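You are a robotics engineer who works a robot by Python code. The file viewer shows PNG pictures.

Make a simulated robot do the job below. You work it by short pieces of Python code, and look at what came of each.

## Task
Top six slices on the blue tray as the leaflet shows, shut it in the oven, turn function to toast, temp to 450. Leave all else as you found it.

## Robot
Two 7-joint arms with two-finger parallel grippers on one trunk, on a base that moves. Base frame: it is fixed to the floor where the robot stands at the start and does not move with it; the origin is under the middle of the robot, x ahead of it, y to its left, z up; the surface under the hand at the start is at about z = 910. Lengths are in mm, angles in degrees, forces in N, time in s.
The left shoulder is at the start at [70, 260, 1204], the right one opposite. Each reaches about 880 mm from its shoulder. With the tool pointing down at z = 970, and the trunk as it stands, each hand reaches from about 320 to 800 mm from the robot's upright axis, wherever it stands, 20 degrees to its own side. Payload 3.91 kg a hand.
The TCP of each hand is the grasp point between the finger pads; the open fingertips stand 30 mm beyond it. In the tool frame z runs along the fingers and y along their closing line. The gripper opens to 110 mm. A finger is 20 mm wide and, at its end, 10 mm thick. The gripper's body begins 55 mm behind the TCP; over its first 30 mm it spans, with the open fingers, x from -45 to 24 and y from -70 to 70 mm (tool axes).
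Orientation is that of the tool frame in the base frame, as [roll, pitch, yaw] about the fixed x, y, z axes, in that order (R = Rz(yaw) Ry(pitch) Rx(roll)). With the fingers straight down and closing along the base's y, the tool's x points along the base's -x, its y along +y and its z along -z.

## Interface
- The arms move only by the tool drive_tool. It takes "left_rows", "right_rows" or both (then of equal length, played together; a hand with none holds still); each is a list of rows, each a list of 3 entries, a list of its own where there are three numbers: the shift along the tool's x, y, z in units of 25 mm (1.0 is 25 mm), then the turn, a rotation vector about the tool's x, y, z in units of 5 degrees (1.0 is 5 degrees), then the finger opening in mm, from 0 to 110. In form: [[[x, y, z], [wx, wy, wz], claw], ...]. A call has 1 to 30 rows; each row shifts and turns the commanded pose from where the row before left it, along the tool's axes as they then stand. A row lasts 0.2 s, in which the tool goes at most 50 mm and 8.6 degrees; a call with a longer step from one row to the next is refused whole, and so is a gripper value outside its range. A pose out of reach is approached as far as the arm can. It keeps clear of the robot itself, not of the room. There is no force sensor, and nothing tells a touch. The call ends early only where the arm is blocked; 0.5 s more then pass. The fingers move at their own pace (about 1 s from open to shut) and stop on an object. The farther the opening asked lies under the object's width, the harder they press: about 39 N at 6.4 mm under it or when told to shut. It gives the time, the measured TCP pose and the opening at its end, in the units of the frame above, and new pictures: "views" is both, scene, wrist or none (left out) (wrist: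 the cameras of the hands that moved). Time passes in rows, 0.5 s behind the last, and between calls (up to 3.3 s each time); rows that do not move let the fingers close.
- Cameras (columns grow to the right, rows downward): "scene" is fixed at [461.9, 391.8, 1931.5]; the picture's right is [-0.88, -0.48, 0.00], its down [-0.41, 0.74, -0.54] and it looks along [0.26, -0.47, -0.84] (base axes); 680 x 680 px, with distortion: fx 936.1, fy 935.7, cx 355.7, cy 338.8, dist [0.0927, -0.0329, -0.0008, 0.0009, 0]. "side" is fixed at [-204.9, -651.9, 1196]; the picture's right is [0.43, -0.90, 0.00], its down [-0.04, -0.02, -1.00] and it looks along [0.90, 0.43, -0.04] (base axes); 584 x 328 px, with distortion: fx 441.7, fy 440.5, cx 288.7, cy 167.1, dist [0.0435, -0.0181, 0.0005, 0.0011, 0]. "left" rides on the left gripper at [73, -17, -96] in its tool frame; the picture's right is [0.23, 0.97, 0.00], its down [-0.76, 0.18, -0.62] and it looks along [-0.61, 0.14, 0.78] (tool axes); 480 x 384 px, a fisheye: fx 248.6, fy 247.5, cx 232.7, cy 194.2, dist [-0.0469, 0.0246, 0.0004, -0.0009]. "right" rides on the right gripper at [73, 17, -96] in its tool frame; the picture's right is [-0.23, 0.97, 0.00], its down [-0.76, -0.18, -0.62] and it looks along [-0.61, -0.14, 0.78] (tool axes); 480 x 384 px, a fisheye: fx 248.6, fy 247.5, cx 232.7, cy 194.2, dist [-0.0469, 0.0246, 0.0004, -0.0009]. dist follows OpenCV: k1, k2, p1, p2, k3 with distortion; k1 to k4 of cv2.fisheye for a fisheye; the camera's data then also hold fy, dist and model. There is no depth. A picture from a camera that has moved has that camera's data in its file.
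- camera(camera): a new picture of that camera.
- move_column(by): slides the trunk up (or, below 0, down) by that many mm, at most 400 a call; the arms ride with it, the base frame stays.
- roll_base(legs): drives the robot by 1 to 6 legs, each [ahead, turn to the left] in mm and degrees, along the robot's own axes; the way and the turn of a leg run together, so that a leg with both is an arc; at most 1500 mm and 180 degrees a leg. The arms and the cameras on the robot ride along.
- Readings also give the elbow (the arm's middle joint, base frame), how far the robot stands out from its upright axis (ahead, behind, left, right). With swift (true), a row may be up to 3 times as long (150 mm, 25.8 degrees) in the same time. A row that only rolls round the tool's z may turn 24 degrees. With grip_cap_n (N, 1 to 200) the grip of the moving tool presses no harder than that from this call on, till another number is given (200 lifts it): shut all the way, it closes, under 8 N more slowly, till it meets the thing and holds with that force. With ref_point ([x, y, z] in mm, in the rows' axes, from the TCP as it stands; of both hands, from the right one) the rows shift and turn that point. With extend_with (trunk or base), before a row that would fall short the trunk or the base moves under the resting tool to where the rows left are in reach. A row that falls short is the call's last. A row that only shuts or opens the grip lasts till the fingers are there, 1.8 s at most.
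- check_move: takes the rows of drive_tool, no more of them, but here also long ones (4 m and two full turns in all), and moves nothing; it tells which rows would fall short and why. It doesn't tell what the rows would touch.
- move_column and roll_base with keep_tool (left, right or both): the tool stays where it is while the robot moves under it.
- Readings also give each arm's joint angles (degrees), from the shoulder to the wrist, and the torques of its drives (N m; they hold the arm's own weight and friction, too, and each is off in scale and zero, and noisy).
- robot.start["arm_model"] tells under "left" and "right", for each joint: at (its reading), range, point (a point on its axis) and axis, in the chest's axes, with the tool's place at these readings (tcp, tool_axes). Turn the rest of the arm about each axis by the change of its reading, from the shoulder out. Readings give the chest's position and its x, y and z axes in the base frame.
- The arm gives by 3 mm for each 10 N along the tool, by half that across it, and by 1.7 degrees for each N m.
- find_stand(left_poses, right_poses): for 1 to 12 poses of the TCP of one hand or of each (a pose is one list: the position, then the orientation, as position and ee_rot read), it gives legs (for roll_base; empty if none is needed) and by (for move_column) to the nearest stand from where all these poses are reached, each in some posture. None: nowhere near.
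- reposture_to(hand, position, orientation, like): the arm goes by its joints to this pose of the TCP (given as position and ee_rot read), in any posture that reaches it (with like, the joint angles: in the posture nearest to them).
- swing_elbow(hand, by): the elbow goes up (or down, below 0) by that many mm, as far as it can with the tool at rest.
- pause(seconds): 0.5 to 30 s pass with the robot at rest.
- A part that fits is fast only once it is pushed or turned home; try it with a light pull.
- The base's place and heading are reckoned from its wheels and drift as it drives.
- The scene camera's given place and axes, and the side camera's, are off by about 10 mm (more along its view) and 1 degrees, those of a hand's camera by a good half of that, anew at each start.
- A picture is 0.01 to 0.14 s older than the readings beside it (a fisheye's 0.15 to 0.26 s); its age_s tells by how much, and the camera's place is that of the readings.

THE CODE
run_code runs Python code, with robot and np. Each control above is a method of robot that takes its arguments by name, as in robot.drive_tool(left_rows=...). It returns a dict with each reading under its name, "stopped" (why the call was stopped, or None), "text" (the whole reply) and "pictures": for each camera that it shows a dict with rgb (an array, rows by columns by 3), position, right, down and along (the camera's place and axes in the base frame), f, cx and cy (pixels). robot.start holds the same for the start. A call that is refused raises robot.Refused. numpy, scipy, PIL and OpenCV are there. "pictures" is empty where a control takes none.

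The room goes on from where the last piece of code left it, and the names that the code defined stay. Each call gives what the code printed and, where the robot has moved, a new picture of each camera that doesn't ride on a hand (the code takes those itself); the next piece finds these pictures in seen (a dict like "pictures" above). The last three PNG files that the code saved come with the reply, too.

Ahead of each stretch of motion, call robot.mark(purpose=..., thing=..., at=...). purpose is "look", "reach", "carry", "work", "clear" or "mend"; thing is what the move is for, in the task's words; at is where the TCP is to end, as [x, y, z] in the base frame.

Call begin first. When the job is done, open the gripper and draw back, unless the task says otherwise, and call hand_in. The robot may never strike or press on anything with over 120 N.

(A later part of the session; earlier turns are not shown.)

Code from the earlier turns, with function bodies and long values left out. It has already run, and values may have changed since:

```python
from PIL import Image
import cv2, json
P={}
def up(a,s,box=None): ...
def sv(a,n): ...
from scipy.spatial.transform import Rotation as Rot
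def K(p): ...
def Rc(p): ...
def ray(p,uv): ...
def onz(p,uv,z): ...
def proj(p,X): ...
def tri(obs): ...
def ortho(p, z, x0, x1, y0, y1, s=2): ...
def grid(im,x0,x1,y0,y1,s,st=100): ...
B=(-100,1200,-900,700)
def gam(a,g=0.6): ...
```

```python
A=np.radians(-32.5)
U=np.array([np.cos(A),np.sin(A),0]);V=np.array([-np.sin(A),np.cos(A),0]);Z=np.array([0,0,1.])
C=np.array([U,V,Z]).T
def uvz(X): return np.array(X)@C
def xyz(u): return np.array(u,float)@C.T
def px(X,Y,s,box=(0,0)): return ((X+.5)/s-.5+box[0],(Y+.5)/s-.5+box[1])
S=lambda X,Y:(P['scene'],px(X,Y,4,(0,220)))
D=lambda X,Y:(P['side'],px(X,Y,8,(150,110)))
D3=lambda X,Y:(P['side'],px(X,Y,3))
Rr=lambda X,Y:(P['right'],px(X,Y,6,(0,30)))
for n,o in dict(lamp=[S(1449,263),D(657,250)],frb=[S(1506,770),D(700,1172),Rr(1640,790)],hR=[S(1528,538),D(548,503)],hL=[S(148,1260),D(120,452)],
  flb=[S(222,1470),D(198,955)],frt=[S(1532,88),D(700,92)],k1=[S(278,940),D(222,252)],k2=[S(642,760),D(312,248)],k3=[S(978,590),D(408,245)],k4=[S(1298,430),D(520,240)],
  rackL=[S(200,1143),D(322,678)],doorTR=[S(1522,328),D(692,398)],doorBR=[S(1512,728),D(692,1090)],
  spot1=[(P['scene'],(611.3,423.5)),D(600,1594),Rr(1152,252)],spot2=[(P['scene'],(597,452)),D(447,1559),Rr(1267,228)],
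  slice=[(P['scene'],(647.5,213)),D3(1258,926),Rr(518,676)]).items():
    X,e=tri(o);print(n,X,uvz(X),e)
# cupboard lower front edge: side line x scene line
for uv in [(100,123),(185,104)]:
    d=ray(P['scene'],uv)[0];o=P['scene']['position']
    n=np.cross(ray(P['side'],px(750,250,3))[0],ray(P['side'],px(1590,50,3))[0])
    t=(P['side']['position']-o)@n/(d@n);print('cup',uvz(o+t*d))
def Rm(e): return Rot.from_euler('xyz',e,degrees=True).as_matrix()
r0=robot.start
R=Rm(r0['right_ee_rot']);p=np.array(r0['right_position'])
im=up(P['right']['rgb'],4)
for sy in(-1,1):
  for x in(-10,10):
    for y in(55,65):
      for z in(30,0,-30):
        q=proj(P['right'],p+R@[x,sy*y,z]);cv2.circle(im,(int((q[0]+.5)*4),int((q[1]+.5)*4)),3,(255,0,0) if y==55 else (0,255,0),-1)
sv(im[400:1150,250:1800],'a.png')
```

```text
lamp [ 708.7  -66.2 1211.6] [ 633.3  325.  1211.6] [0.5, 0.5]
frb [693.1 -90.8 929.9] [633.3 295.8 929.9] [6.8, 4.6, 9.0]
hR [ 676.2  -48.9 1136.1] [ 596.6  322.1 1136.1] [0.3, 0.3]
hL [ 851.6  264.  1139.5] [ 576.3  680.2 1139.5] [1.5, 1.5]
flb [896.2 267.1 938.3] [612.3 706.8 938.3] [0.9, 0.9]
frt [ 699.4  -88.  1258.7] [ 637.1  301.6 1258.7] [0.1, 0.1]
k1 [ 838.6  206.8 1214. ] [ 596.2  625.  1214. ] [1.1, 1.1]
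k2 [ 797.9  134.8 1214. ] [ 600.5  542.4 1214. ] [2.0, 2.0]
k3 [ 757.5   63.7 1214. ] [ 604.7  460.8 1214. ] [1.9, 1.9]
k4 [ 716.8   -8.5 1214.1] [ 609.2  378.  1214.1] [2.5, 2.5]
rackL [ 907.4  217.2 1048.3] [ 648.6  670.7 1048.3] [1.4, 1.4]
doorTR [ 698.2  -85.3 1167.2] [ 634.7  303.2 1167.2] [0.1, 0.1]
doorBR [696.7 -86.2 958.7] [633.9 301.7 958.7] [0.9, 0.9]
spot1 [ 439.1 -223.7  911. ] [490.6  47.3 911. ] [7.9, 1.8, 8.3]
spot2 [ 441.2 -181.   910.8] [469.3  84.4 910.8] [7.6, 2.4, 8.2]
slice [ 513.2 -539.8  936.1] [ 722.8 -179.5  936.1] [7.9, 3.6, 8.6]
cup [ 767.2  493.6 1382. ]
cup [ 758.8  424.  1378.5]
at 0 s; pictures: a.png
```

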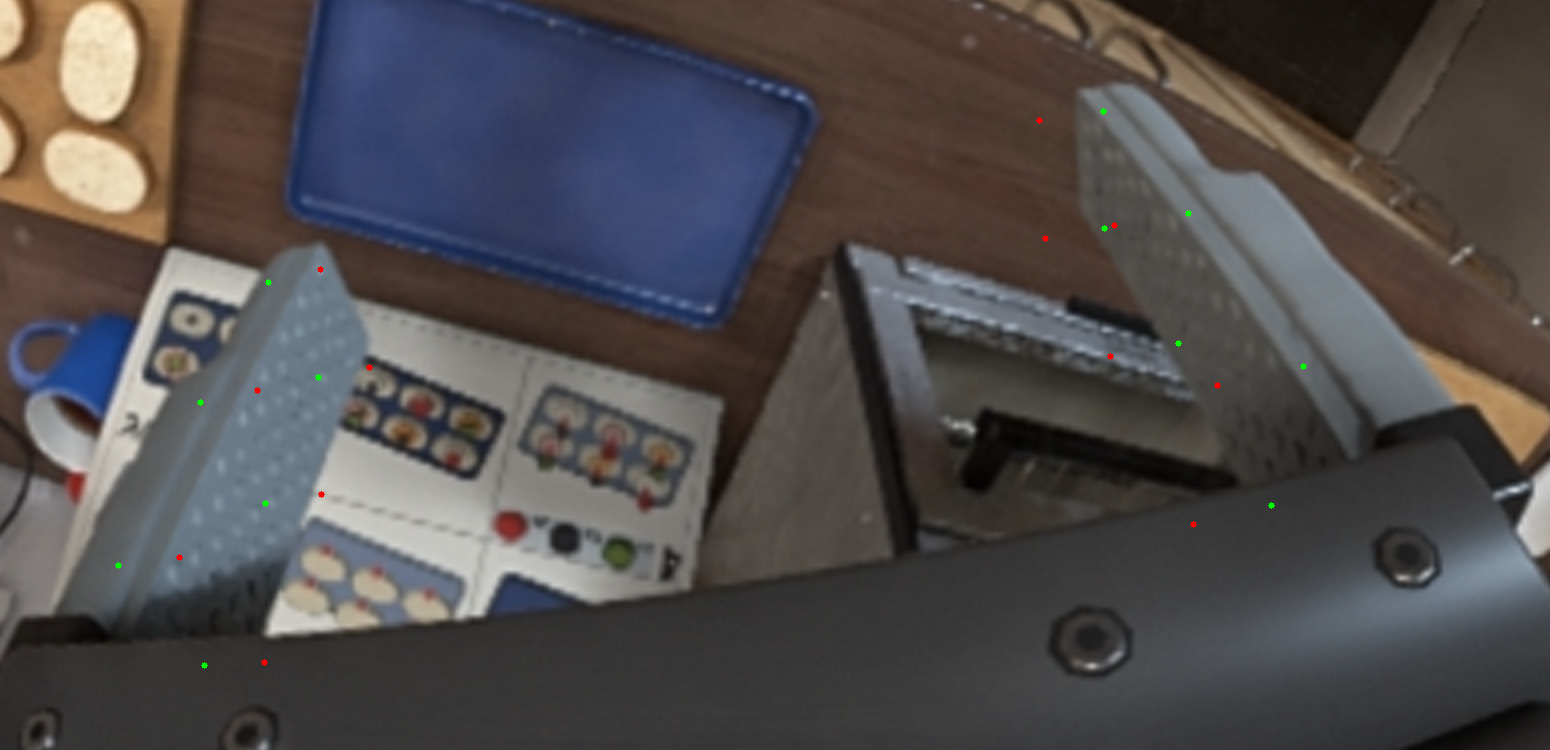

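```python
def orthoC(p,z,u0,u1,v0,v1,s=2,st=50,g=True):
    us=u1-(np.arange(int((u1-u0)*s)))/s;vs=v1-(np.arange(int((v1-v0)*s)))/s
    UU,VV=np.meshgrid(us,vs,indexing='ij')
    uv=proj(p,xyz(np.c_[UU.ravel(),VV.ravel(),np.full(UU.size,z)])).reshape(*UU.shape,2).astype(np.float32)
    im=cv2.remap(p['rgb'],uv[...,0],uv[...,1],cv2.INTER_CUBIC)
    if g:
        im=(0.7*im+0.3*grid(im,u0,u1,v0,v1,s,st)).astype(np.uint8)
    return im
sv(orthoC(P['right'],937,430,830,-560,280,2),'a.png')
def down(psi): # psi=0: closing along v, camera toward the robot; 90: closing along u, camera on the right
    return Rot.from_euler('z',psi,degrees=True).as_matrix()@np.array([-U,V,-Z]).T
LAST=dict(robot.start)
def pose(h): return np.array(LAST[h+'_position'],float),Rm(LAST[h+'_ee_rot'])
CMD={h:(*pose(h),110.) for h in('left','right')}
def ang(Ra,Rb): return np.degrees(np.linalg.norm(Rot.from_matrix(Ra.T@Rb).as_rotvec()))
def lerp(a,b,t):
    return (a[0]+(b[0]-a[0])*t, a[1]@Rot.from_rotvec(t*Rot.from_matrix(a[1].T@b[1]).as_rotvec()).as_matrix(), a[2]+(b[2]-a[2])*t)
def plan(st,wps,vm=45,wm=8,rad=35,v0=14,v1=8):
    # wps: (uvz, R, grip); rounded corners, eased ends
    W=[st]+[(xyz(w[0]),w[1],float(w[2])) for w in wps]
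    dense=[W[0]];cur=W[0]
    for i in range(1,len(W)):
        if i<len(W)-1 and rad>0:
            l0=np.linalg.norm(W[i][0]-W[i-1][0])+1e-6;l1=np.linalg.norm(W[i+1][0]-W[i][0])+1e-6
            a=lerp(W[i],W[i-1],min(rad/l0,.45));b=lerp(W[i],W[i+1],min(rad/l1,.45))
            dense+=[lerp(cur,a,t) for t in np.linspace(0,1,41)[1:]]
            dense+=[lerp(lerp(a,W[i],t),lerp(W[i],b,t),t) for t in np.linspace(0,1,21)[1:]];cur=b
        else:
            dense+=[lerp(cur,W[i],t) for t in np.linspace(0,1,41)[1:]];cur=W[i]
    ds=np.array([max(np.linalg.norm(b[0]-a[0]),ang(a[1],b[1])*vm/wm,1e-6) for a,b in zip(dense,dense[1:])])
    s=np.r_[0,np.cumsum(ds)];m=(s[1:]+s[:-1])/2
    v=np.minimum(vm,np.minimum(np.sqrt(v0**2+2*14*m),np.sqrt(v1**2+2*9*(s[-1]-m))))
    T=np.r_[0,np.cumsum(ds/v)];n=max(1,int(np.ceil(T[-1])))
    out=[]
    for t in np.linspace(0,T[-1],n+1)[1:]:
        j=min(np.searchsorted(T,t,side='right')-1,len(ds)-1)
        out.append(lerp(dense[j],dense[j+1],min(1,(t-T[j])/(T[j+1]-T[j]))))
    return out
def torows(st,ps):
    rows=[];p,R=st[0],st[1]
    for q,Q,g in ps:
        rows.append([(R.T@(q-p)/25).tolist(),(np.degrees(Rot.from_matrix(R.T@Q).as_rotvec())/5).tolist(),float(np.clip(g,0,110))]);p,R=q,Q
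    return rows
VIEWS=[]
def report(h):
    p,R=pose(h)
    print(h,'t',LAST['time'],'uvz',uvz(p),'err',uvz(p-CMD[h][0]),'%.1fdeg'%ang(R,CMD[h][1]),'grip',LAST[h+'_grip_width'],'J',LAST[h+'_joint angles'],'elb',uvz(LAST[h+'_elbow']),'stop',LAST['stopped'])
def play(h,ps,**kw):
    global LAST
    for i in range(0,len(ps),30):
        ch=ps[i:i+30]
        r=robot.drive_tool(**{h+'_rows':torows(CMD[h],ch)},**kw);LAST=r;CMD[h]=ch[-1]
        if r['stopped']:
            report(h);CMD[h]=(*pose(h),ch[-1][2]);raise RuntimeError(r['text'])
    report(h)
def go(h,wps,cap=None,**kw):
    play(h,plan(CMD[h],wps,**kw),**({'grip_cap_n':cap} if cap else {}))
def grip(h,g,cap=None):
    play(h,[(CMD[h][0],CMD[h][1],g)],**({'grip_cap_n':cap} if cap else {}))
def chk(h,wps):
    r=robot.check_move(**{h+'_rows':torows(CMD[h],[(xyz(w[0]),w[1],w[2]) for w in wps])});print(r['text'])
def snap(h):
    r=robot.camera(camera=h);p=dict(r['pictures'][h]);p['tcp'],p['R']=pose(h);p['hand']=h;p['grip']=LAST[h+'_grip_width'];VIEWS.append(p);return p
def mark(pu,th,u): robot.mark(purpose=pu,thing=th,at=[round(float(x),1) for x in xyz(u)])
for h in('right','left'):
    P[h]['tcp'],P[h]['R']=pose(h);P[h]['hand']=h;P[h]['grip']=110;VIEWS.append(P[h])
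print(uvz(CMD['right'][0]),uvz(CMD['left'][0]))
chk('right',[((520,-150,1200),down(60),85),((540,-290,1060),down(90),80),((540,-290,955),down(90),80),((600,-100,1040),down(90),80),((685,190,950),down(90),80),((600,0,1040),down(90),80),((720,-470,960),down(90),80),((520,-470,960),down(90),80),((540,-180,960),down(0),80)])
```

```text
[ 442.1  118.6 1348. ] [ 275.4  591.2 1309.7]
right hand would fall short: row 2, 3, 4, 8, 9 (row 2: joint 1, 3, 5 at its end (1 is at the shoulder); short by 150.0 mm and 23.0 degrees; the last pose is in reach with the trunk moved by 100.0 mm; with extend_with the robot looks for a place from which the rows are in reach)
at 0 s; pictures: scene, side, a.png
```

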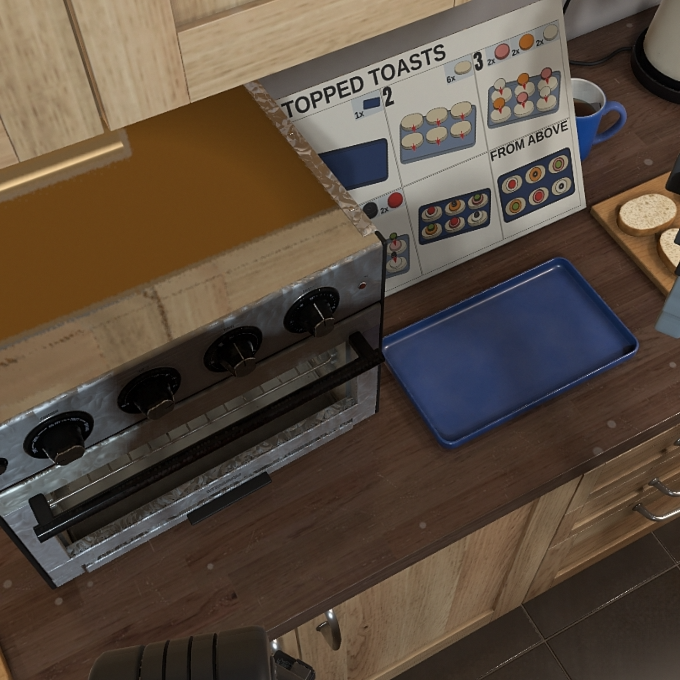

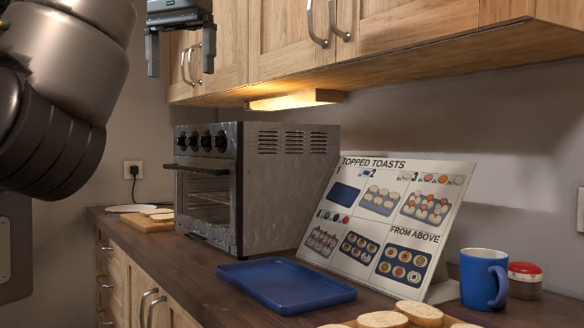

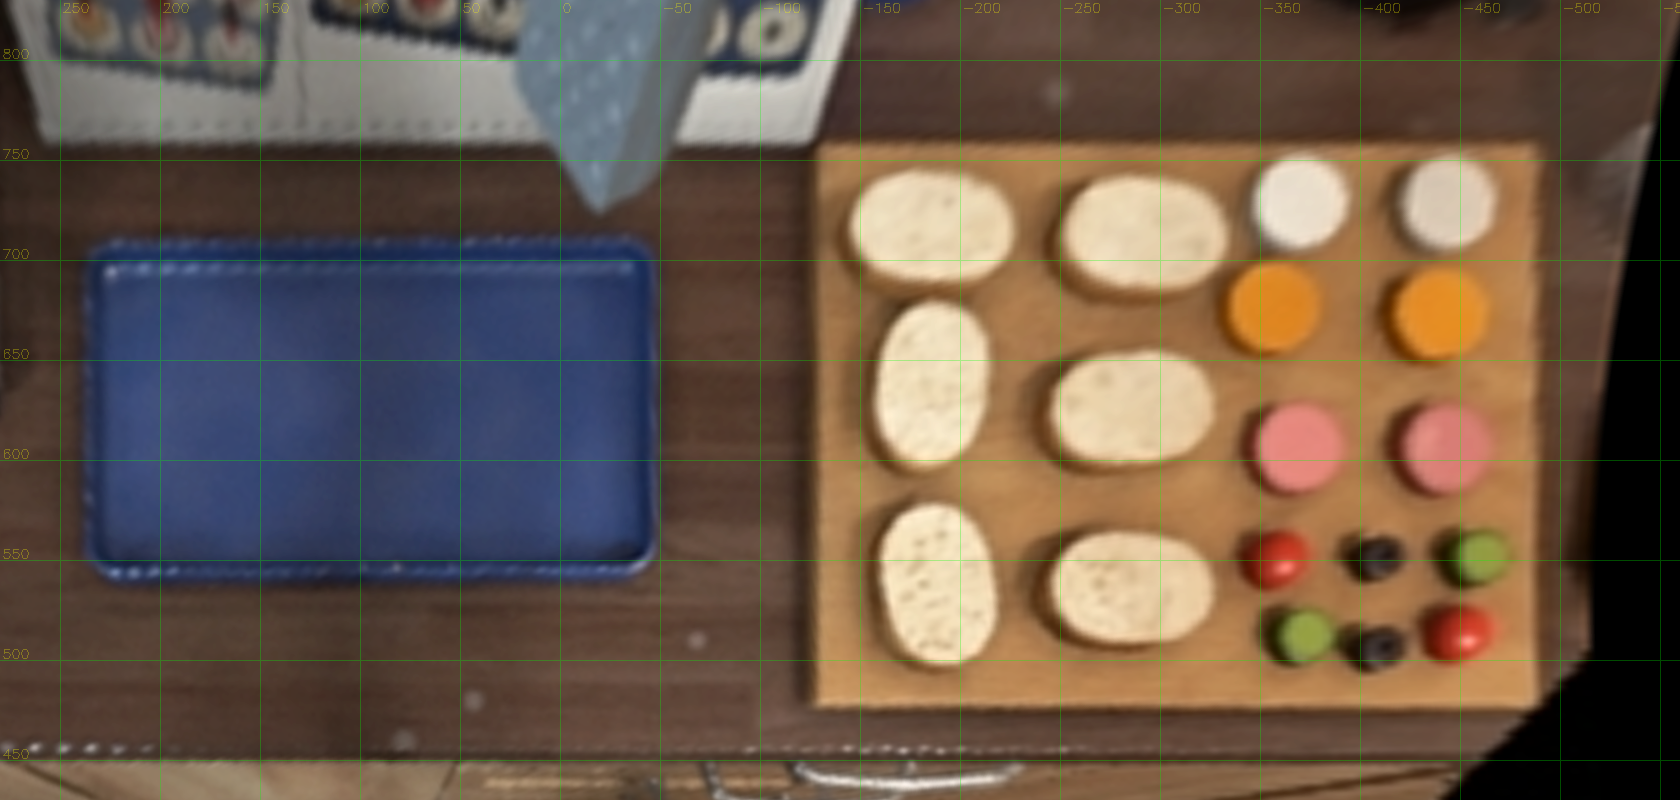

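```python
AM=robot.start['arm_model']
def fk(h,q):
    m=AM[h];R=np.eye(3);t=np.zeros(3);pts=[];axs=[]
    for i in range(7):
        a=np.array(m['axis'][i]);a=a/np.linalg.norm(a);p=np.array(m['point'][i])
        pts.append(R@p+t);axs.append(R@a)
        th=np.radians(q[i]-m['at'][i]);Kx=np.array([[0,-a[2],a[1]],[a[2],0,-a[0]],[-a[1],a[0],0]])
        Ri=np.eye(3)+np.sin(th)*Kx+(1-np.cos(th))*Kx@Kx
        t=R@(p-Ri@p)+t;R=R@Ri
    return R@np.array(m['tcp'])+t,R@np.array(m['tool_axes']).T,np.array(pts),np.array(axs)
RNG={h:np.array(AM[h]['range']) for h in AM}
def ik(h,p,R,q0,it=60,ctr=0.0):
    q=np.array(q0,float);lo,hi=RNG[h].T;mid=(lo+hi)/2;hw=(hi-lo)/2
    for k in range(it):
        x,Q,pts,axs=fk(h,q)
        e=np.r_[(p-x)/300,Rot.from_matrix(R@Q.T).as_rotvec()]
        J=np.r_[np.cross(axs,x-pts).T/300,axs.T]
        Jp=J.T@np.linalg.inv(J@J.T+1e-3*np.eye(6))
        dq=np.degrees(Jp@e)
        if ctr and k<it-10:
            z=(q-mid)/hw;dq+=(np.eye(7)-Jp@J)@(-ctr*z**5*30)
        dq*=min(1,20/(np.abs(dq).max()+1e-9))
        q=np.clip(q+dq,lo,hi)
        if not ctr and np.linalg.norm(e)<1e-4:break
    x,Q,pts,_=fk(h,q)
    return q,np.linalg.norm(p-x)+3*ang(R,Q),pts
def tochest(u,R,stand):
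    bu,bv,hd,cz=stand  # heading from U, chest height
    Rb=C@Rot.from_euler('z',hd,degrees=True).as_matrix()
    return Rb.T@(xyz(u)-xyz((bu,bv,cz))),Rb.T@R,Rb
def marg(h,q): return np.minimum(q-RNG[h][:,0],RNG[h][:,1]-q).min()
rs=np.random.RandomState(0)
def sols(h,u,R,stand,n=12):
    p,Q,Rb=tochest(u,R,stand);out=[]
    for i in range(n):
        q,e,pts=ik(h,p,Q,rs.uniform(*RNG[h].T),it=70,ctr=1)
        if e<2 and not any(np.abs(q-o[0]).max()<25 for o in out): out.append((q,marg(h,q),uvz(Rb@pts[3])+[stand[0],stand[1],stand[3]]))
    return sorted(out,key=lambda o:-o[1])
print(fk('right',[0]*7)[2],fk('right',[0]*7)[:2])
for cz in(1204,1330):
  print('cz',cz)
  for u,ps in[((540,-290,955),90),((540,-290,1060),90),((685,190,950),90),((720,-450,960),90),((520,-450,960),90),((540,-180,960),0)]:
    print(u,ps)
    for s in sols('right',u,down(ps),(0,0,32.5,cz)):print('   ',s[0],round(s[1]),s[2])
```

```text
[[  69.8 -187.9    0.1]
 [  69.8 -260.2    0.1]
 [  69.8 -260.2 -113.4]
 [ 100.8 -260.2 -378.3]
 [  69.8 -260.2 -610.3]
 [  69.8 -260.2 -687.9]
 [  69.8 -260.1 -742.9]] (array([  69.7, -260.1, -877.9]), array([[-1.,  0., -0.],
       [ 0.,  1.,  0.],
       [ 0.,  0., -1.]]))
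cz 1204
(540, -290, 955) 90
    [114.   11.4 108.7 127.5  57.5   5.3  76. ] 17 [ 539.   -88.  1343.5]
    [ -8.  117.  -19.4 127.5 -52.2   5.6  69.1] 16 [ 425.9 -442.6 1360.8]
(540, -290, 1060) 90
    [  5.2 126.4 -17.5 127.8 -58.6  21.8  69.1] 16 [ 373.5 -438.3 1422.8]
    [127.1   5.1  98.  127.9  57.4  21.9  75.7] 16 [ 487.2  -74.7 1426.3]
(685, 190, 950) 90
    [  99.7    6.1 -123.8   44.7  -72.9   29.9   72.7] 11 [ 524.     7.9 1251.1]
    [106.7 -14.1 145.6  55.7  52.2  40.8 164.9] 1 [ 464.3   76.6 1286. ]
(720, -450, 960) 90
    [-37.1 118.2 -13.7  69.2 -43.5  38.3  35.1] 29 [ 487.6 -397.2 1323.6]
    [115.1  41.8 115.6  65.7  56.5  33.7  99.1] 27 [ 551.4 -280.9 1303.8]
(520, -450, 960) 90
    [121.7  34.7  99.9 114.2  53.6  12.3  61.9] 30 [ 541.  -249.3 1353.6]
    [ 22.  121.7 -61.  114.6 -46.9  13.4  39.8] 25 [ 335.6 -493.3 1372.6]
(540, -180, 960) 0
cz 1330
(540, -290, 955) 90
    [ 93.2  14.  119.2 118.1  61.8 -10.8  83.9] 22 [ 566.2  -87.1 1334.9]
    [ 48.6  87.9 -72.6 117.7 -69.1 -12.1  59.8] 15 [ 433.9 -479.1 1308.2]
(540, -290, 1060) 90
    [110.9  12.3 110.7 126.6  58.    2.3  76.7] 17 [ 547.1  -89.5 1449.3]
    [-11.6 114.7 -18.4 126.7 -51.4   2.7  68.6] 17 [ 435.1 -443.7 1470.5]
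(685, 190, 950) 90
    [  84.5    1.2 -124.2   28.3  -66.9   26.7   66.8] 17 [ 505.9   34.5 1276.6]
    [ 62.    2.2  -2.1  26.9 -67.9 -86.9   9.4] 16 [ 499.6   -5.9 1179.9]
    [  50.6   -4.3  -12.2   49.5   34.1 -101.9  -79.9] 13 [ 441.6   14.6 1114.5]
    [  49.1   -3.6    2.5   52.8  -19.9 -102.5  -36.9] 12 [ 444.4    1.3 1106.1]
    [  81.7   -7.4  118.8   16.4   72.2   25.6 -162.8] 9 [ 501.3   36.4 1260.7]
    [ 91.4 -12.1 145.   45.   45.9  36.5 165.2] 2 [ 481.1   71.2 1313.8]
(720, -450, 960) 90
    [ 75.2  74.9 -97.5  47.4 -71.1  11.6   7.2] 13 [ 494.5 -417.  1293.4]
    [  28.5   36.4   60.    63.3  -27.1 -109.6  -97.7] 5 [ 458.6 -308.  1083.8]
    [-65.1 116.8  -6.   64.3 -20.1  35.4  48.4] 1 [ 520.2 -379.2 1372.9]
(520, -450, 960) 90
    [ 20.9 106.7 -71.8 107.3 -38.3   2.   37.4] 37 [ 381.4 -505.4 1408.4]
    [ 99.6  40.7 117.8 106.   55.3  -1.8  68.2] 29 [ 568.1 -263.7 1360.5]
    [126.7  52.5 126.9 108.2  20.9   4.4  57.2] 20 [ 519.8 -351.3 1441.1]
    [-61.7  67.1  55.1 102.4 -84.  -12.2  24.7] 0 [ 306.6 -538.2 1255.8]
(540, -180, 960) 0
    [  78.7   71.8 -100.2  121.6  -73.7  -13.8  170.5] 1 [ 507.3 -400.4 1295.8]
at 0 s; pictures: none, as the robot has not moved
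```

```python
import time
T=[((540,-190,950),0),((640,-185,950),0),((540,-290,950),90),((715,-290,950),90),((725,-445,950),60),((515,-450,950),90),((550,-360,1030),90),((600,-100,1030),90),((680,190,945),90),((600,190,945),90),((680,190,1030),90),((600,0,945),90),((600,0,1030),90)]
def best(h,u,R,stand,seeds):
    p,Q,Rb=tochest(u,R,stand);b=(-99,None)
    for s in seeds:
        q,e,pts=ik(h,p,Q,s,it=45,ctr=1)
        if e<2 and marg(h,q)>b[0]: b=(marg(h,q),q)
    return b
seeds=[[60,70,-80,90,-60,10,60],[90,20,-110,60,-60,30,80]]
t0=time.time()
for st in [(0,0,32.5,1204),(0,0,32.5,1300),(0,0,0,1204),(0,0,0,1300),(0,100,0,1250),(60,100,0,1250),(0,0,15,1250),(0,150,0,1250),(80,200,-15,1250),(60,200,0,1250),(60,100,0,1150)]:
    print(st,[int(best('right',u,down(ps),st,seeds)[0]) for u,ps in T])
print(time.time()-t0)
print(robot.find_stand(right_poses=[list(xyz(u))+list(Rot.from_matrix(down(ps)).as_euler('xyz',degrees=True)) for u,ps in T[:12]])['text'])
```

```text
(0, 0, 32.5, 1204) [-99, 2, 15, 1, -99, 26, 22, 4, 11, 14, 10, 12, 10]
(0, 0, 32.5, 1300) [1, 9, 10, 10, 10, 34, 25, 8, 12, 14, 11, 14, 12]
(0, 0, 0, 1204) [9, 8, 13, -99, -99, 8, 9, 14, -99, -99, -99, 13, 12]
(0, 0, 0, 1300) [11, 9, 15, -99, -99, 13, 11, 15, -99, -99, -99, 11, 13]
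(0, 100, 0, 1250) [11, 9, 12, -99, -99, 8, 7, 13, -99, -99, -99, 15, 14]
(60, 100, 0, 1250) [11, 10, 11, 10, -99, 6, 5, 15, -99, 3, -99, 16, 16]
(0, 0, 15, 1250) [1, 9, 9, 10, 12, 2, 1, 13, -99, 1, -99, 15, 14]
(0, 150, 0, 1250) [10, 9, 11, -99, -99, 8, 5, 13, -99, 4, -99, 15, 14]
(80, 200, -15, 1250) [12, 10, 12, -99, -99, 9, 8, 15, -99, -99, -99, 16, 16]
(60, 200, 0, 1250) [9, 10, 8, 13, -99, 5, 2, 12, 11, 16, 11, 15, 15]
(60, 100, 0, 1150) [9, 9, 7, 7, -99, -99, 1, 13, -99, 3, -99, 16, 16]
10.129686832427979
legs: [[75.0, 0.0]]
by: 0.0
at 0 s; pictures: scene, side
```

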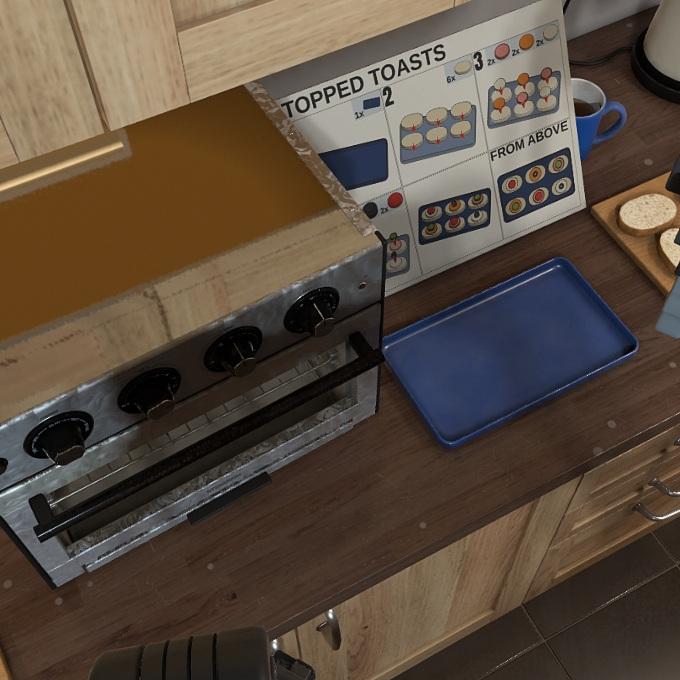

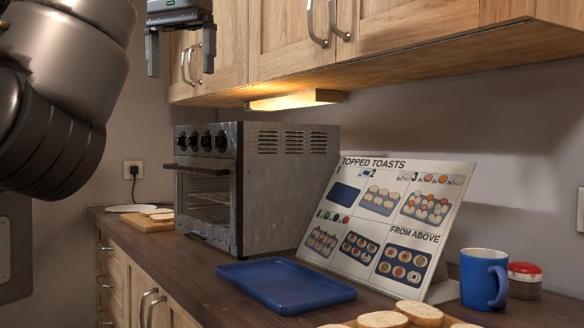

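```python
def w(u,ps,g=80): return (u,down(ps),g)
pre=[w((560,50,1180),55),w((600,-80,1090),75)]
chk('right',pre+[w((625,-280,1050),90),w((625,-285,955),90),w((625,-285,1020),90),w((680,190,1020),90),w((680,190,945),90),w((680,190,1020),90),w((715,-185,1020),90),w((715,-185,955),90),w((715,-185,1020),90),w((680,100,1020),90),w((540,-285,1020),90),w((540,-285,955),90)])
chk('right',pre+[w((640,-185,1030),0),w((640,-185,955),0),w((640,-185,1020),0),w((680,190,1020),90),w((540,-190,1020),0),w((540,-190,955),0)])
chk('right',pre+[w((640,-185,1030),180),w((640,-185,955),180),w((640,-185,1020),180),w((680,190,1020),90),w((540,-190,1020),180),w((540,-190,955),180)])
chk('right',pre+[w((725,-445,1030),90),w((725,-445,955),90),w((725,-445,1020),90),w((680,190,1020),90),w((510,-450,1020),90),w((510,-450,955),90),w((550,-355,955),90)])
```

```text
right hand would fall short: row 3, 4, 5, 13, 14 (row 3: joint 3, 5 at its end (1 is at the shoulder); short by 59.0 mm and 4.0 degrees; another posture of the arm reaches the last pose; with extend_with the robot looks for a place from which the rows are in reach)
right hand would fall short: row 7, 8 (row 7: joint 7 at its end (1 is at the shoulder); short by 43.0 mm and 9.0 degrees; the last pose is in reach with the trunk moved by 100.0 mm; with extend_with the robot looks for a place from which the rows are in reach)
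every row is in reach
right hand would fall short: row 3, 4, 5, 6, 7, 8, 9 (row 3: joint 3, 5 at its end (1 is at the shoulder); short by 220.0 mm and 9.0 degrees; another posture of the arm reaches the last pose; with extend_with the robot looks for a place from which the rows are in reach)
at 0 s; pictures: scene, side
```

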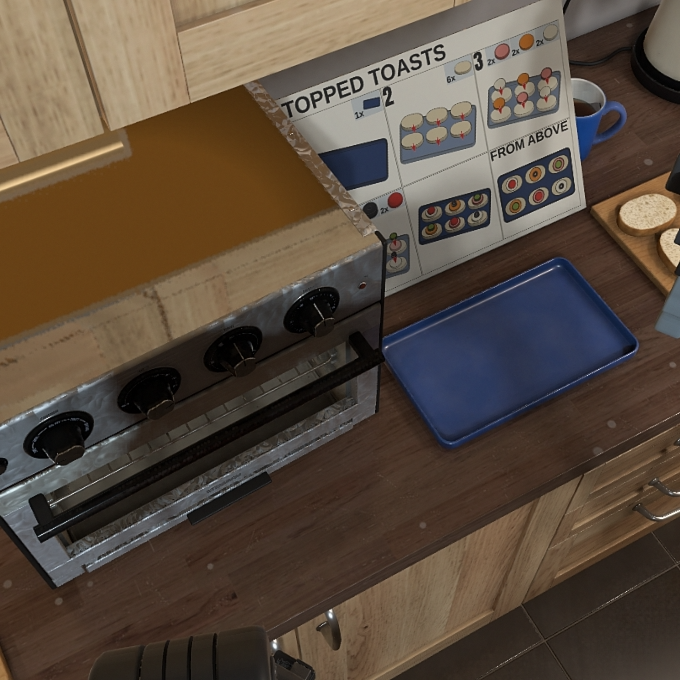

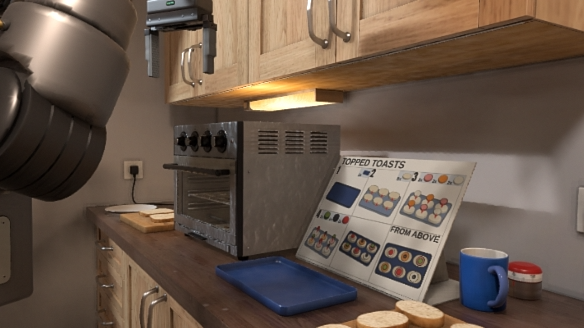

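```python
Z0={h:fk(h,[0]*7) for h in AM}
for h in AM: print(h,np.round(Z0[h][3]))
def rx(a,t): return Rot.from_rotvec(np.outer(np.radians(np.atleast_1d(t)),a)).as_matrix()
def eul(Rs,axs):
    ax=np.round(axs);nm=''.join('XYZ'[np.abs(a).argmax()] for a in ax);sg=ax.sum(1)
    e=Rot.from_matrix(Rs).as_euler(nm,degrees=True)
    e2=np.c_[e[:,0]+180,(-e[:,1] if nm[0]==nm[2] else 180-e[:,1]),e[:,2]+180]
    return [((x*sg+180)%360-180) for x in(e,e2)]
import warnings;warnings.filterwarnings('ignore')
SW=np.arange(-180,180,3.)
def allik(h,u,R,stand):
    p,Q,Rb=tochest(u,R,stand);t0,R0,pt,ax=Z0[h]
    Sx,E,W0=pt[1],pt[3],pt[5];W=p-Q[:,2]*190;d=np.linalg.norm(W-Sx)
    j=np.arange(2,144.1,1);Wj=E+rx(np.round(ax[3]),j)@(W0-E)-Sx;dj=np.linalg.norm(Wj,axis=1);i0=dj.argmax()
    if d>dj[i0] or d<dj[-1]: return None
    j4=np.interp(-d,-dj[i0:],j[i0:]);R4=rx(np.round(ax[3]),j4)[0];w0=(E+R4@(W0-E)-Sx)/d;w0/=np.linalg.norm(w0)
    def fr(a,b):
        b=b-a*(a@b);b/=np.linalg.norm(b);return np.array([a,b,np.cross(a,b)]).T
    n=(W-Sx)/d
    Rs=rx(n,SW)@fr(n,Z)@fr(w0,E-Sx).T   # swivel 0: elbow up
    Rw=np.transpose(Rs@R4,(0,2,1))@Q@R0.T
    out=[]
    for a in eul(Rs,ax[:3]):
        for b in eul(Rw,ax[4:]):
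            out.append(np.c_[a,np.full(len(SW),j4),b])
    q=np.array(out);m=np.minimum(q-RNG[h][:,0],RNG[h][:,1]-q).min(2)
    k=m.argmax(0);I=np.arange(len(SW))
    el=uvz((Rs@(E-Sx)+Sx)@Rb.T)+[stand[0],stand[1],stand[3]]
    return q[k,I],m[k,I],el
def line(h,u,R,st):
    r=allik(h,u,R,st)
    if r is None: return 'out'
    return ''.join(' ' if m<0 else str(min(9,int(m/4))) for m in r[1])
q,m,el=allik('right',(540,-290,955),down(90),(0,0,32.5,1204));print(q[m.argmax()],fk('right',q[m.argmax()])[0],tochest((540,-290,955),down(90),(0,0,32.5,1204))[0])
for cz in(1204,1300,1400):
    print(cz)
    for u in[(680,190,945),(680,190,1020),(600,190,945),(640,100,1020),(640,0,1020),(600,0,945),(620,-100,1020),(540,-190,955),(540,-190,1020),(715,-190,1020),(625,-285,955),(625,-285,1020),(715,-285,1020),(540,-285,1020),(725,-445,1020),(510,-450,955)]:
        print('%-18s|%s|'%(u,line('right',u,down(90),(0,0,32.5,cz))))
```

```text
left [[ 0. -1. -0.]
 [ 1.  0.  0.]
 [-0. -0.  1.]
 [-0. -1. -0.]
 [ 1.  0.  0.]
 [-0. -1. -0.]
 [-0. -0.  1.]]
right [[ 0. -1. -0.]
 [-1. -0. -0.]
 [ 0.  0. -1.]
 [-0. -1. -0.]
 [-1.  0. -0.]
 [-0. -1. -0.]
 [-0.  0. -1.]]
[101.   -0.4 110.3 128.   67.3  -3.3  87.6] [ 338.4 -474.6 -296.7] [ 299.6 -534.7 -249. ]
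1204
(680, 190, 945)   |                                               0                        001233454433221100                              |
(680, 190, 1020)  |                                                                        011233433221100                                 |
(600, 190, 945)   |                                                                        001233455443321100                              |
(640, 100, 1020)  |                                                                          01123443321100                                |
(640, 0, 1020)    |                                             0000                        001122223322100                                |
(600, 0, 945)     |                                              00                         00111123344322100                              |
(620, -100, 1020) |                                        000111221100                 0011233445554332110                                |
(540, -190, 955)  |                                00011112222333332211000          001223333333333333332110                               |
(540, -190, 1020) |                                 0000011112222222222111000         001122222222222222210                                |
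(715, -190, 1020) |                                 00122334455554433221100         00112233445565543322100                                |
(625, -285, 955)  |                               00122344566666554443322211100000112233445567788766544322100                              |
(625, -285, 1020) |                                 0112334556666665544433222111100011122334456676554332110                                |
(715, -285, 1020) |                                 001123345566665544332211100 000112233444556665543321100                                |
(540, -285, 1020) |                                 0122333333333333333333333322222110112233333333333332210                                |
(725, -445, 1020) |                                  00112334456677666554443332333444555666777665443321100                                 |
(510, -450, 955)  |                                012234456666666666666665443233333444445555555666654432210                               |
1300
(680, 190, 945)   |1111100                                       00                        00123345555443322211000                   001111|
(680, 190, 1020)  |                                               0                        0012334544332211100                             |
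(600, 190, 945)   |                                                                        0012234456554433221100                          |
(640, 100, 1020)  |                                                                          01123455443221100                             |
(640, 0, 1020)    |                                            0010                        000000123444332110                              |
(600, 0, 945)     |                                             00                             0123345544332110                            |
(620, -100, 1020) |                                      000111221100                  0112233322211134332110                              |
(540, -190, 955)  |                              00001112223333221100            00112333333333333210144332110                             |
(540, -190, 1020) |                               0000111122233332211100           00122333333333333333332100                              |
(715, -190, 1020) |                              00112234455555433221100          0011223333333222101343221100                             |
(625, -285, 955)  |                             01122344566554433322111000  00112233445555666667777766144322110                            |
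(625, -285, 1020) |                               01123345566655444332221110000011223344556677888776554332110                              |
(715, -285, 1020) |                              00112234455665544332221100  000112233445555555555443213221100                             |
(540, -285, 1020) |                               00123344444444444333322211111011223344444444444444444332100                              |
(725, -445, 1020) |                              0011223344556665544433322222333445556667778888766554433221100                             |
(510, -450, 955)  |                             001223445666665555555555555555566677777777777777777766544322100                            |
1400
(680, 190, 945)   |4         000000100000000                     000                       001233456666555444333322222111111000000         |
(680, 190, 1020)  |22221100                                     0000                       0012334565544433222111000                0011222|
(600, 190, 945)   |333221100                                                                011233456666554443322211100            00112233|
(640, 100, 1020)  |                                                                          01223456655443322100                          |
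(640, 0, 1020)    |                                          000100                           0112345655443221100                          |
(600, 0, 945)     |000000                                      000                           00123456776655443221100                  00000|
(620, -100, 1020) |                                   0000111222110                             0123465544322110                           |
(540, -190, 955)  |                          00000011122233221100                              0134777765544322100                         |
(540, -190, 1020) |                             00001111223332211000            00111111111111100  135554332110                            |
(715, -190, 1020) |                           00112334455555443321100                          012346655443321100                          |
(625, -285, 955)  |0000                     011223344555544332211000                           02478877655443322110                     000|
(625, -285, 1020) |                            011223445555544332211100    000111122223333333333321 265544322110                           |
(715, -285, 1020) |                           011223344556554433221100            000000000     01346655443322110                          |
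(540, -285, 1020) |                             011233455544333222110000  0011222333444556666666666662 13332110                            |
(725, -445, 1020) |1111100                  000112233344555544332221100                        02476655443332211000                  001111|
(510, -450, 955)  |                         00112334444433322221111100000000122345689999999865322110000001122321100                        |
at 0 s; pictures: none, as the robot has not moved
```

```python
def fkv(h,q):
    m=AM[h];N=len(q);R=np.tile(np.eye(3),(N,1,1));t=np.zeros((N,3));pts=[];axs=[]
    for i in range(7):
        a=np.array(m['axis'][i]);a=a/np.linalg.norm(a);p=np.array(m['point'][i])
        pts.append(R@p+t);axs.append(R@a)
        th=np.radians(q[:,i]-m['at'][i])[:,None,None];Kx=np.array([[0,-a[2],a[1]],[a[2],0,-a[0]],[-a[1],a[0],0]])
        Ri=np.eye(3)+np.sin(th)*Kx+(1-np.cos(th))*(Kx@Kx)
        t=np.einsum('nij,nj->ni',R,p-Ri@p)+t;R=R@Ri
    return R@np.array(m['tcp'])+t,R@np.array(m['tool_axes']).T,np.stack(pts,1),np.stack(axs,1)
def allik(h,u,R,stand,N=700):
    p,Q,Rb=tochest(u,R,stand);lo,hi=RNG[h].T;q=rs.uniform(lo,hi,(N,7))
    for k in range(35):
        x,Qc,pts,axs=fkv(h,q)
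        e=np.c_[(p-x)/300,Rot.from_matrix(Q@Qc.transpose(0,2,1)).as_rotvec()]
        Jt=np.concatenate([np.cross(axs,x[:,None]-pts)/300,axs],2);J=Jt.transpose(0,2,1)
        dq=np.degrees((Jt@np.linalg.solve(J@Jt+2e-3*np.eye(6),e[...,None]))[...,0])
        dq*=np.minimum(1,35/(np.abs(dq).max(1)+1e-9))[:,None];q=np.clip(q+dq,lo,hi)
    ok=np.linalg.norm(e,axis=1)<4e-3;q=q[ok];pts=pts[ok]
    n=pts[:,5]-pts[:,1];n/=np.linalg.norm(n,axis=1)[:,None];b=Z-n*n[:,2:];b/=np.linalg.norm(b,axis=1)[:,None]
    E=pts[:,3]-pts[:,1];sw=np.degrees(np.arctan2((E*np.cross(n,b)).sum(1),(E*b).sum(1)))
    return q,np.minimum(q-lo,hi-q).min(1),sw,uvz(pts[:,3]@Rb.T)+[stand[0],stand[1],stand[3]]
def line(h,u,R,st):
    q,m,sw,el=allik(h,u,R,st);o=np.full(72,-1.)
    np.maximum.at(o,((sw+180)/5).astype(int)%72,m)
    return ''.join(' ' if x<0 else str(min(9,int(x/4))) for x in o)
t0=time.time()
for cz in(1204,1300,1400):
    print('%-18s|%s'%(cz,' '*36+'0'))
    for u in[(680,190,945),(680,190,1020),(640,100,1020),(640,0,1020),(620,-100,1020),(540,-190,955),(540,-190,1020),(715,-190,1020),(625,-285,955),(625,-285,1020),(715,-285,1020),(540,-285,1020),(725,-445,1020),(510,-450,955)]:
        print('%-18s|%s|'%(u,line('right',u,down(90),(0,0,32.5,cz))))
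print(time.time()-t0)
```

```text
1204              |                                    0
(680, 190, 945)   |                            0 01       02430                            |
(680, 190, 1020)  |                              000      132                              |
(640, 100, 1020)  |                            000          0234310                        |
(640, 0, 1020)    |                       000011210           114320                       |
(620, -100, 1020) |                      011 2233210       0012344210                      |
(540, -190, 955)  |                      0133333332210   012333333320                      |
(540, -190, 1020) |                      02222222222110   00122222210                      |
(715, -190, 1020) |                        02346653210   0112344310                        |
(625, -285, 955)  |                      01346776543 1101234567764310                      |
(625, -285, 1020) |                       12357887653210012234565420                       |
(715, -285, 1020) |                        023567654320011234555310                        |
(540, -285, 1020) |                      0133333333333321012233333310                      |
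(725, -445, 1020) |                           024577543345566420                           |
(510, -450, 955)  |                      0235676666654333445566655320                      |
1300              |                                    0
(680, 190, 945)   |122332       1           0  0 110000000134      0          1    22233222|
(680, 190, 1020)  |                            0 01       02431                            |
(640, 100, 1020)  |                           0000          023543210                      |
(640, 0, 1020)    |                       00011221           01344310                      |
(620, -100, 1020) |                      0222333220        0122224320                      |
(540, -190, 955)  |                     0123444432 0   011233322134210                     |
(540, -190, 1020) |                      023333333210   0012333333320                      |
(715, -190, 1020) |                      011346643210   0122322123210                      |
(625, -285, 955)  |                     02345665432100 234444444324320                     |
(625, -285, 1020) |                      02256765433 0012234567765321                      |
(715, -285, 1020) |                      012356654321001234 443313210                      |
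(540, -285, 1020) |                      1234444444322112344444444320                      |
(725, -445, 1020) |                         0224665432344555443210                         |
(510, -450, 955)  |                     013367877666666677888888764320                     |
1400              |                                    0
(680, 190, 945)   |44433333333322222   2      0 00000 00    000   1      333444555566555555|
(680, 190, 1020)  |33333333 22     2            102102222235         2 2        33 34444333|
(640, 100, 1020)  |                           0010          01356542100                    |
(640, 0, 1020)    |                    00000112220           0235643210                    |
(620, -100, 1020) |                    01222334310            014553210                    |
(540, -190, 955)  |                    12345543 00            036664311                    |
(540, -190, 1020) |                     01345543210    011111000254320                     |
(715, -190, 1020) |                    002345654310          0245543210                    |
(625, -285, 955)  |000                0123455432100           1476653210                 00|
(625, -285, 1020) |                    012356654321000112 2222211553210                    |
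(715, -285, 1020) |                    0012446643210    00    045532100                    |
(540, -285, 1020) |                     023456543210012233444555434320                     |
(725, -445, 1020) |10   000               00124543210       15542100                0 01221|
(510, -450, 955)  |                   012345 43322 112317999998531112210                   |
13.805373668670654
at 0 s; pictures: none, as the robot has not moved
```

```python
mark('reach','first slice',(625,-285,958))
LAST=robot.move_column(by=110,keep_tool='both');report('right');report('left');print(LAST['chest position'])
CMD={h:(*pose(h),110.) for h in('left','right')}
pre=[w((560,50,1180),55),w((600,-80,1090),75)]
chk('right',pre+[w((625,-280,1050),90),w((625,-285,955),90),w((625,-285,1020),90),w((680,190,1020),90),w((680,190,945),90),w((680,190,1020),90),w((715,-185,1020),90),w((715,-185,955),90),w((715,-185,1020),90),w((680,100,1020),90),w((540,-285,1020),90),w((540,-285,955),90)])
chk('right',pre+[w((640,-185,1030),0),w((640,-185,955),0),w((640,-185,1020),0),w((680,190,1020),90),w((540,-190,1020),0),w((540,-190,955),0)])
chk('right',pre+[w((725,-445,1030),90),w((725,-445,955),90),w((725,-445,1020),90),w((680,190,1020),90),w((510,-450,1020),90),w((510,-450,955),90),w((550,-355,955),90)])
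```

```text
right t 2.2 uvz [ 442.   118.2 1348.1] err [-0.1 -0.4  0.1] 0.0deg grip 110.1 J [144.6, 17.8, -108.2, 103.5, -78.5, 50.2, 172.3] elb [ 432.4 -138.3 1594.3] stop None
left t 2.2 uvz [ 275.5  591.3 1309.3] err [ 0.1  0.2 -0.4] 0.0deg grip 110.0 J [136.8, -11.6, 123.4, 81.0, 77.9, 48.2, -150.7] elb [ 175.2  359.7 1559.9] stop None
[-0.7, 0.1, 1297.6]
right hand would fall short: row 13 (row 13: joint 3, 5 at its end (1 is at the shoulder); short by 19.0 mm and 0.0 degrees; another posture of the arm reaches the last pose; with extend_with the robot looks for a place from which the rows are in reach)
right hand would fall short: row 7, 8 (row 7: joint 5, 7 at its end (1 is at the shoulder); short by 24.0 mm and 6.0 degrees; another posture of the arm reaches the last pose; with extend_with the robot looks for a place from which the rows are in reach)
right hand would fall short: row 7, 8, 9 (row 7: joint 3, 5 at its end (1 is at the shoulder); short by 181.0 mm and 0.0 degrees; another posture of the arm reaches the last pose; with extend_with the robot looks for a place from which the rows are in reach)
at 2 s; pictures: scene, side
```

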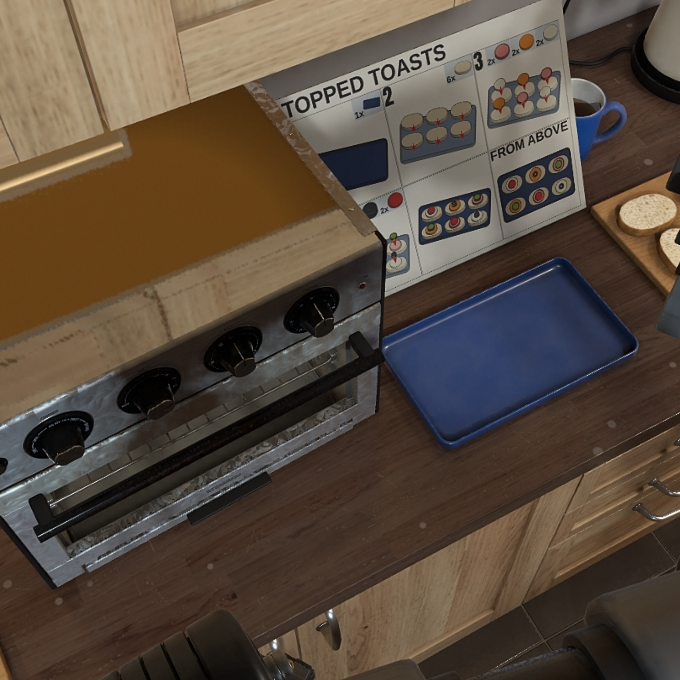

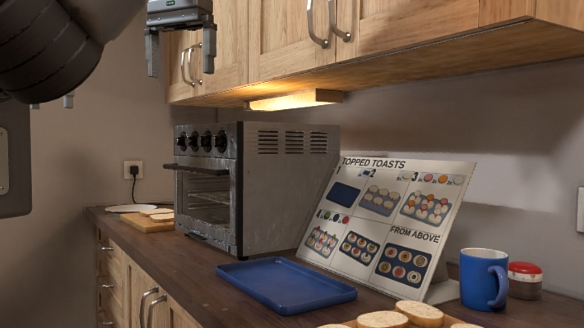

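```python
mark('reach','first slice',(625,-285,958))
go('right',[w((540,-10,1190),50,100)],v1=25);a=snap('right')
go('right',[w((600,-200,1110),72,88)],v0=25,v1=25);b=snap('right')
sv(up(a['rgb'],3),'a.png');sv(up(b['rgb'],3),'b.png')
```

```text
right t 4.8 uvz [ 539.3   -8.9 1190.6] err [-0.7  1.1  0.6] 0.4deg grip 100.2 J [135.0, 40.0, -124.1, 120.6, -70.8, 27.3, 147.7] elb [ 510.9 -246.9 1500.3] stop None
right t 6.7 uvz [ 597.2 -200.6 1110.5] err [-2.8 -0.6  0.5] 0.4deg grip 88.4 J [140.4, 68.4, -139.9, 117.9, -80.7, 13.6, 93.8] elb [ 484.8 -407.8 1405.4] stop None
at 7 s; pictures: scene, side, a.png, b.png
```

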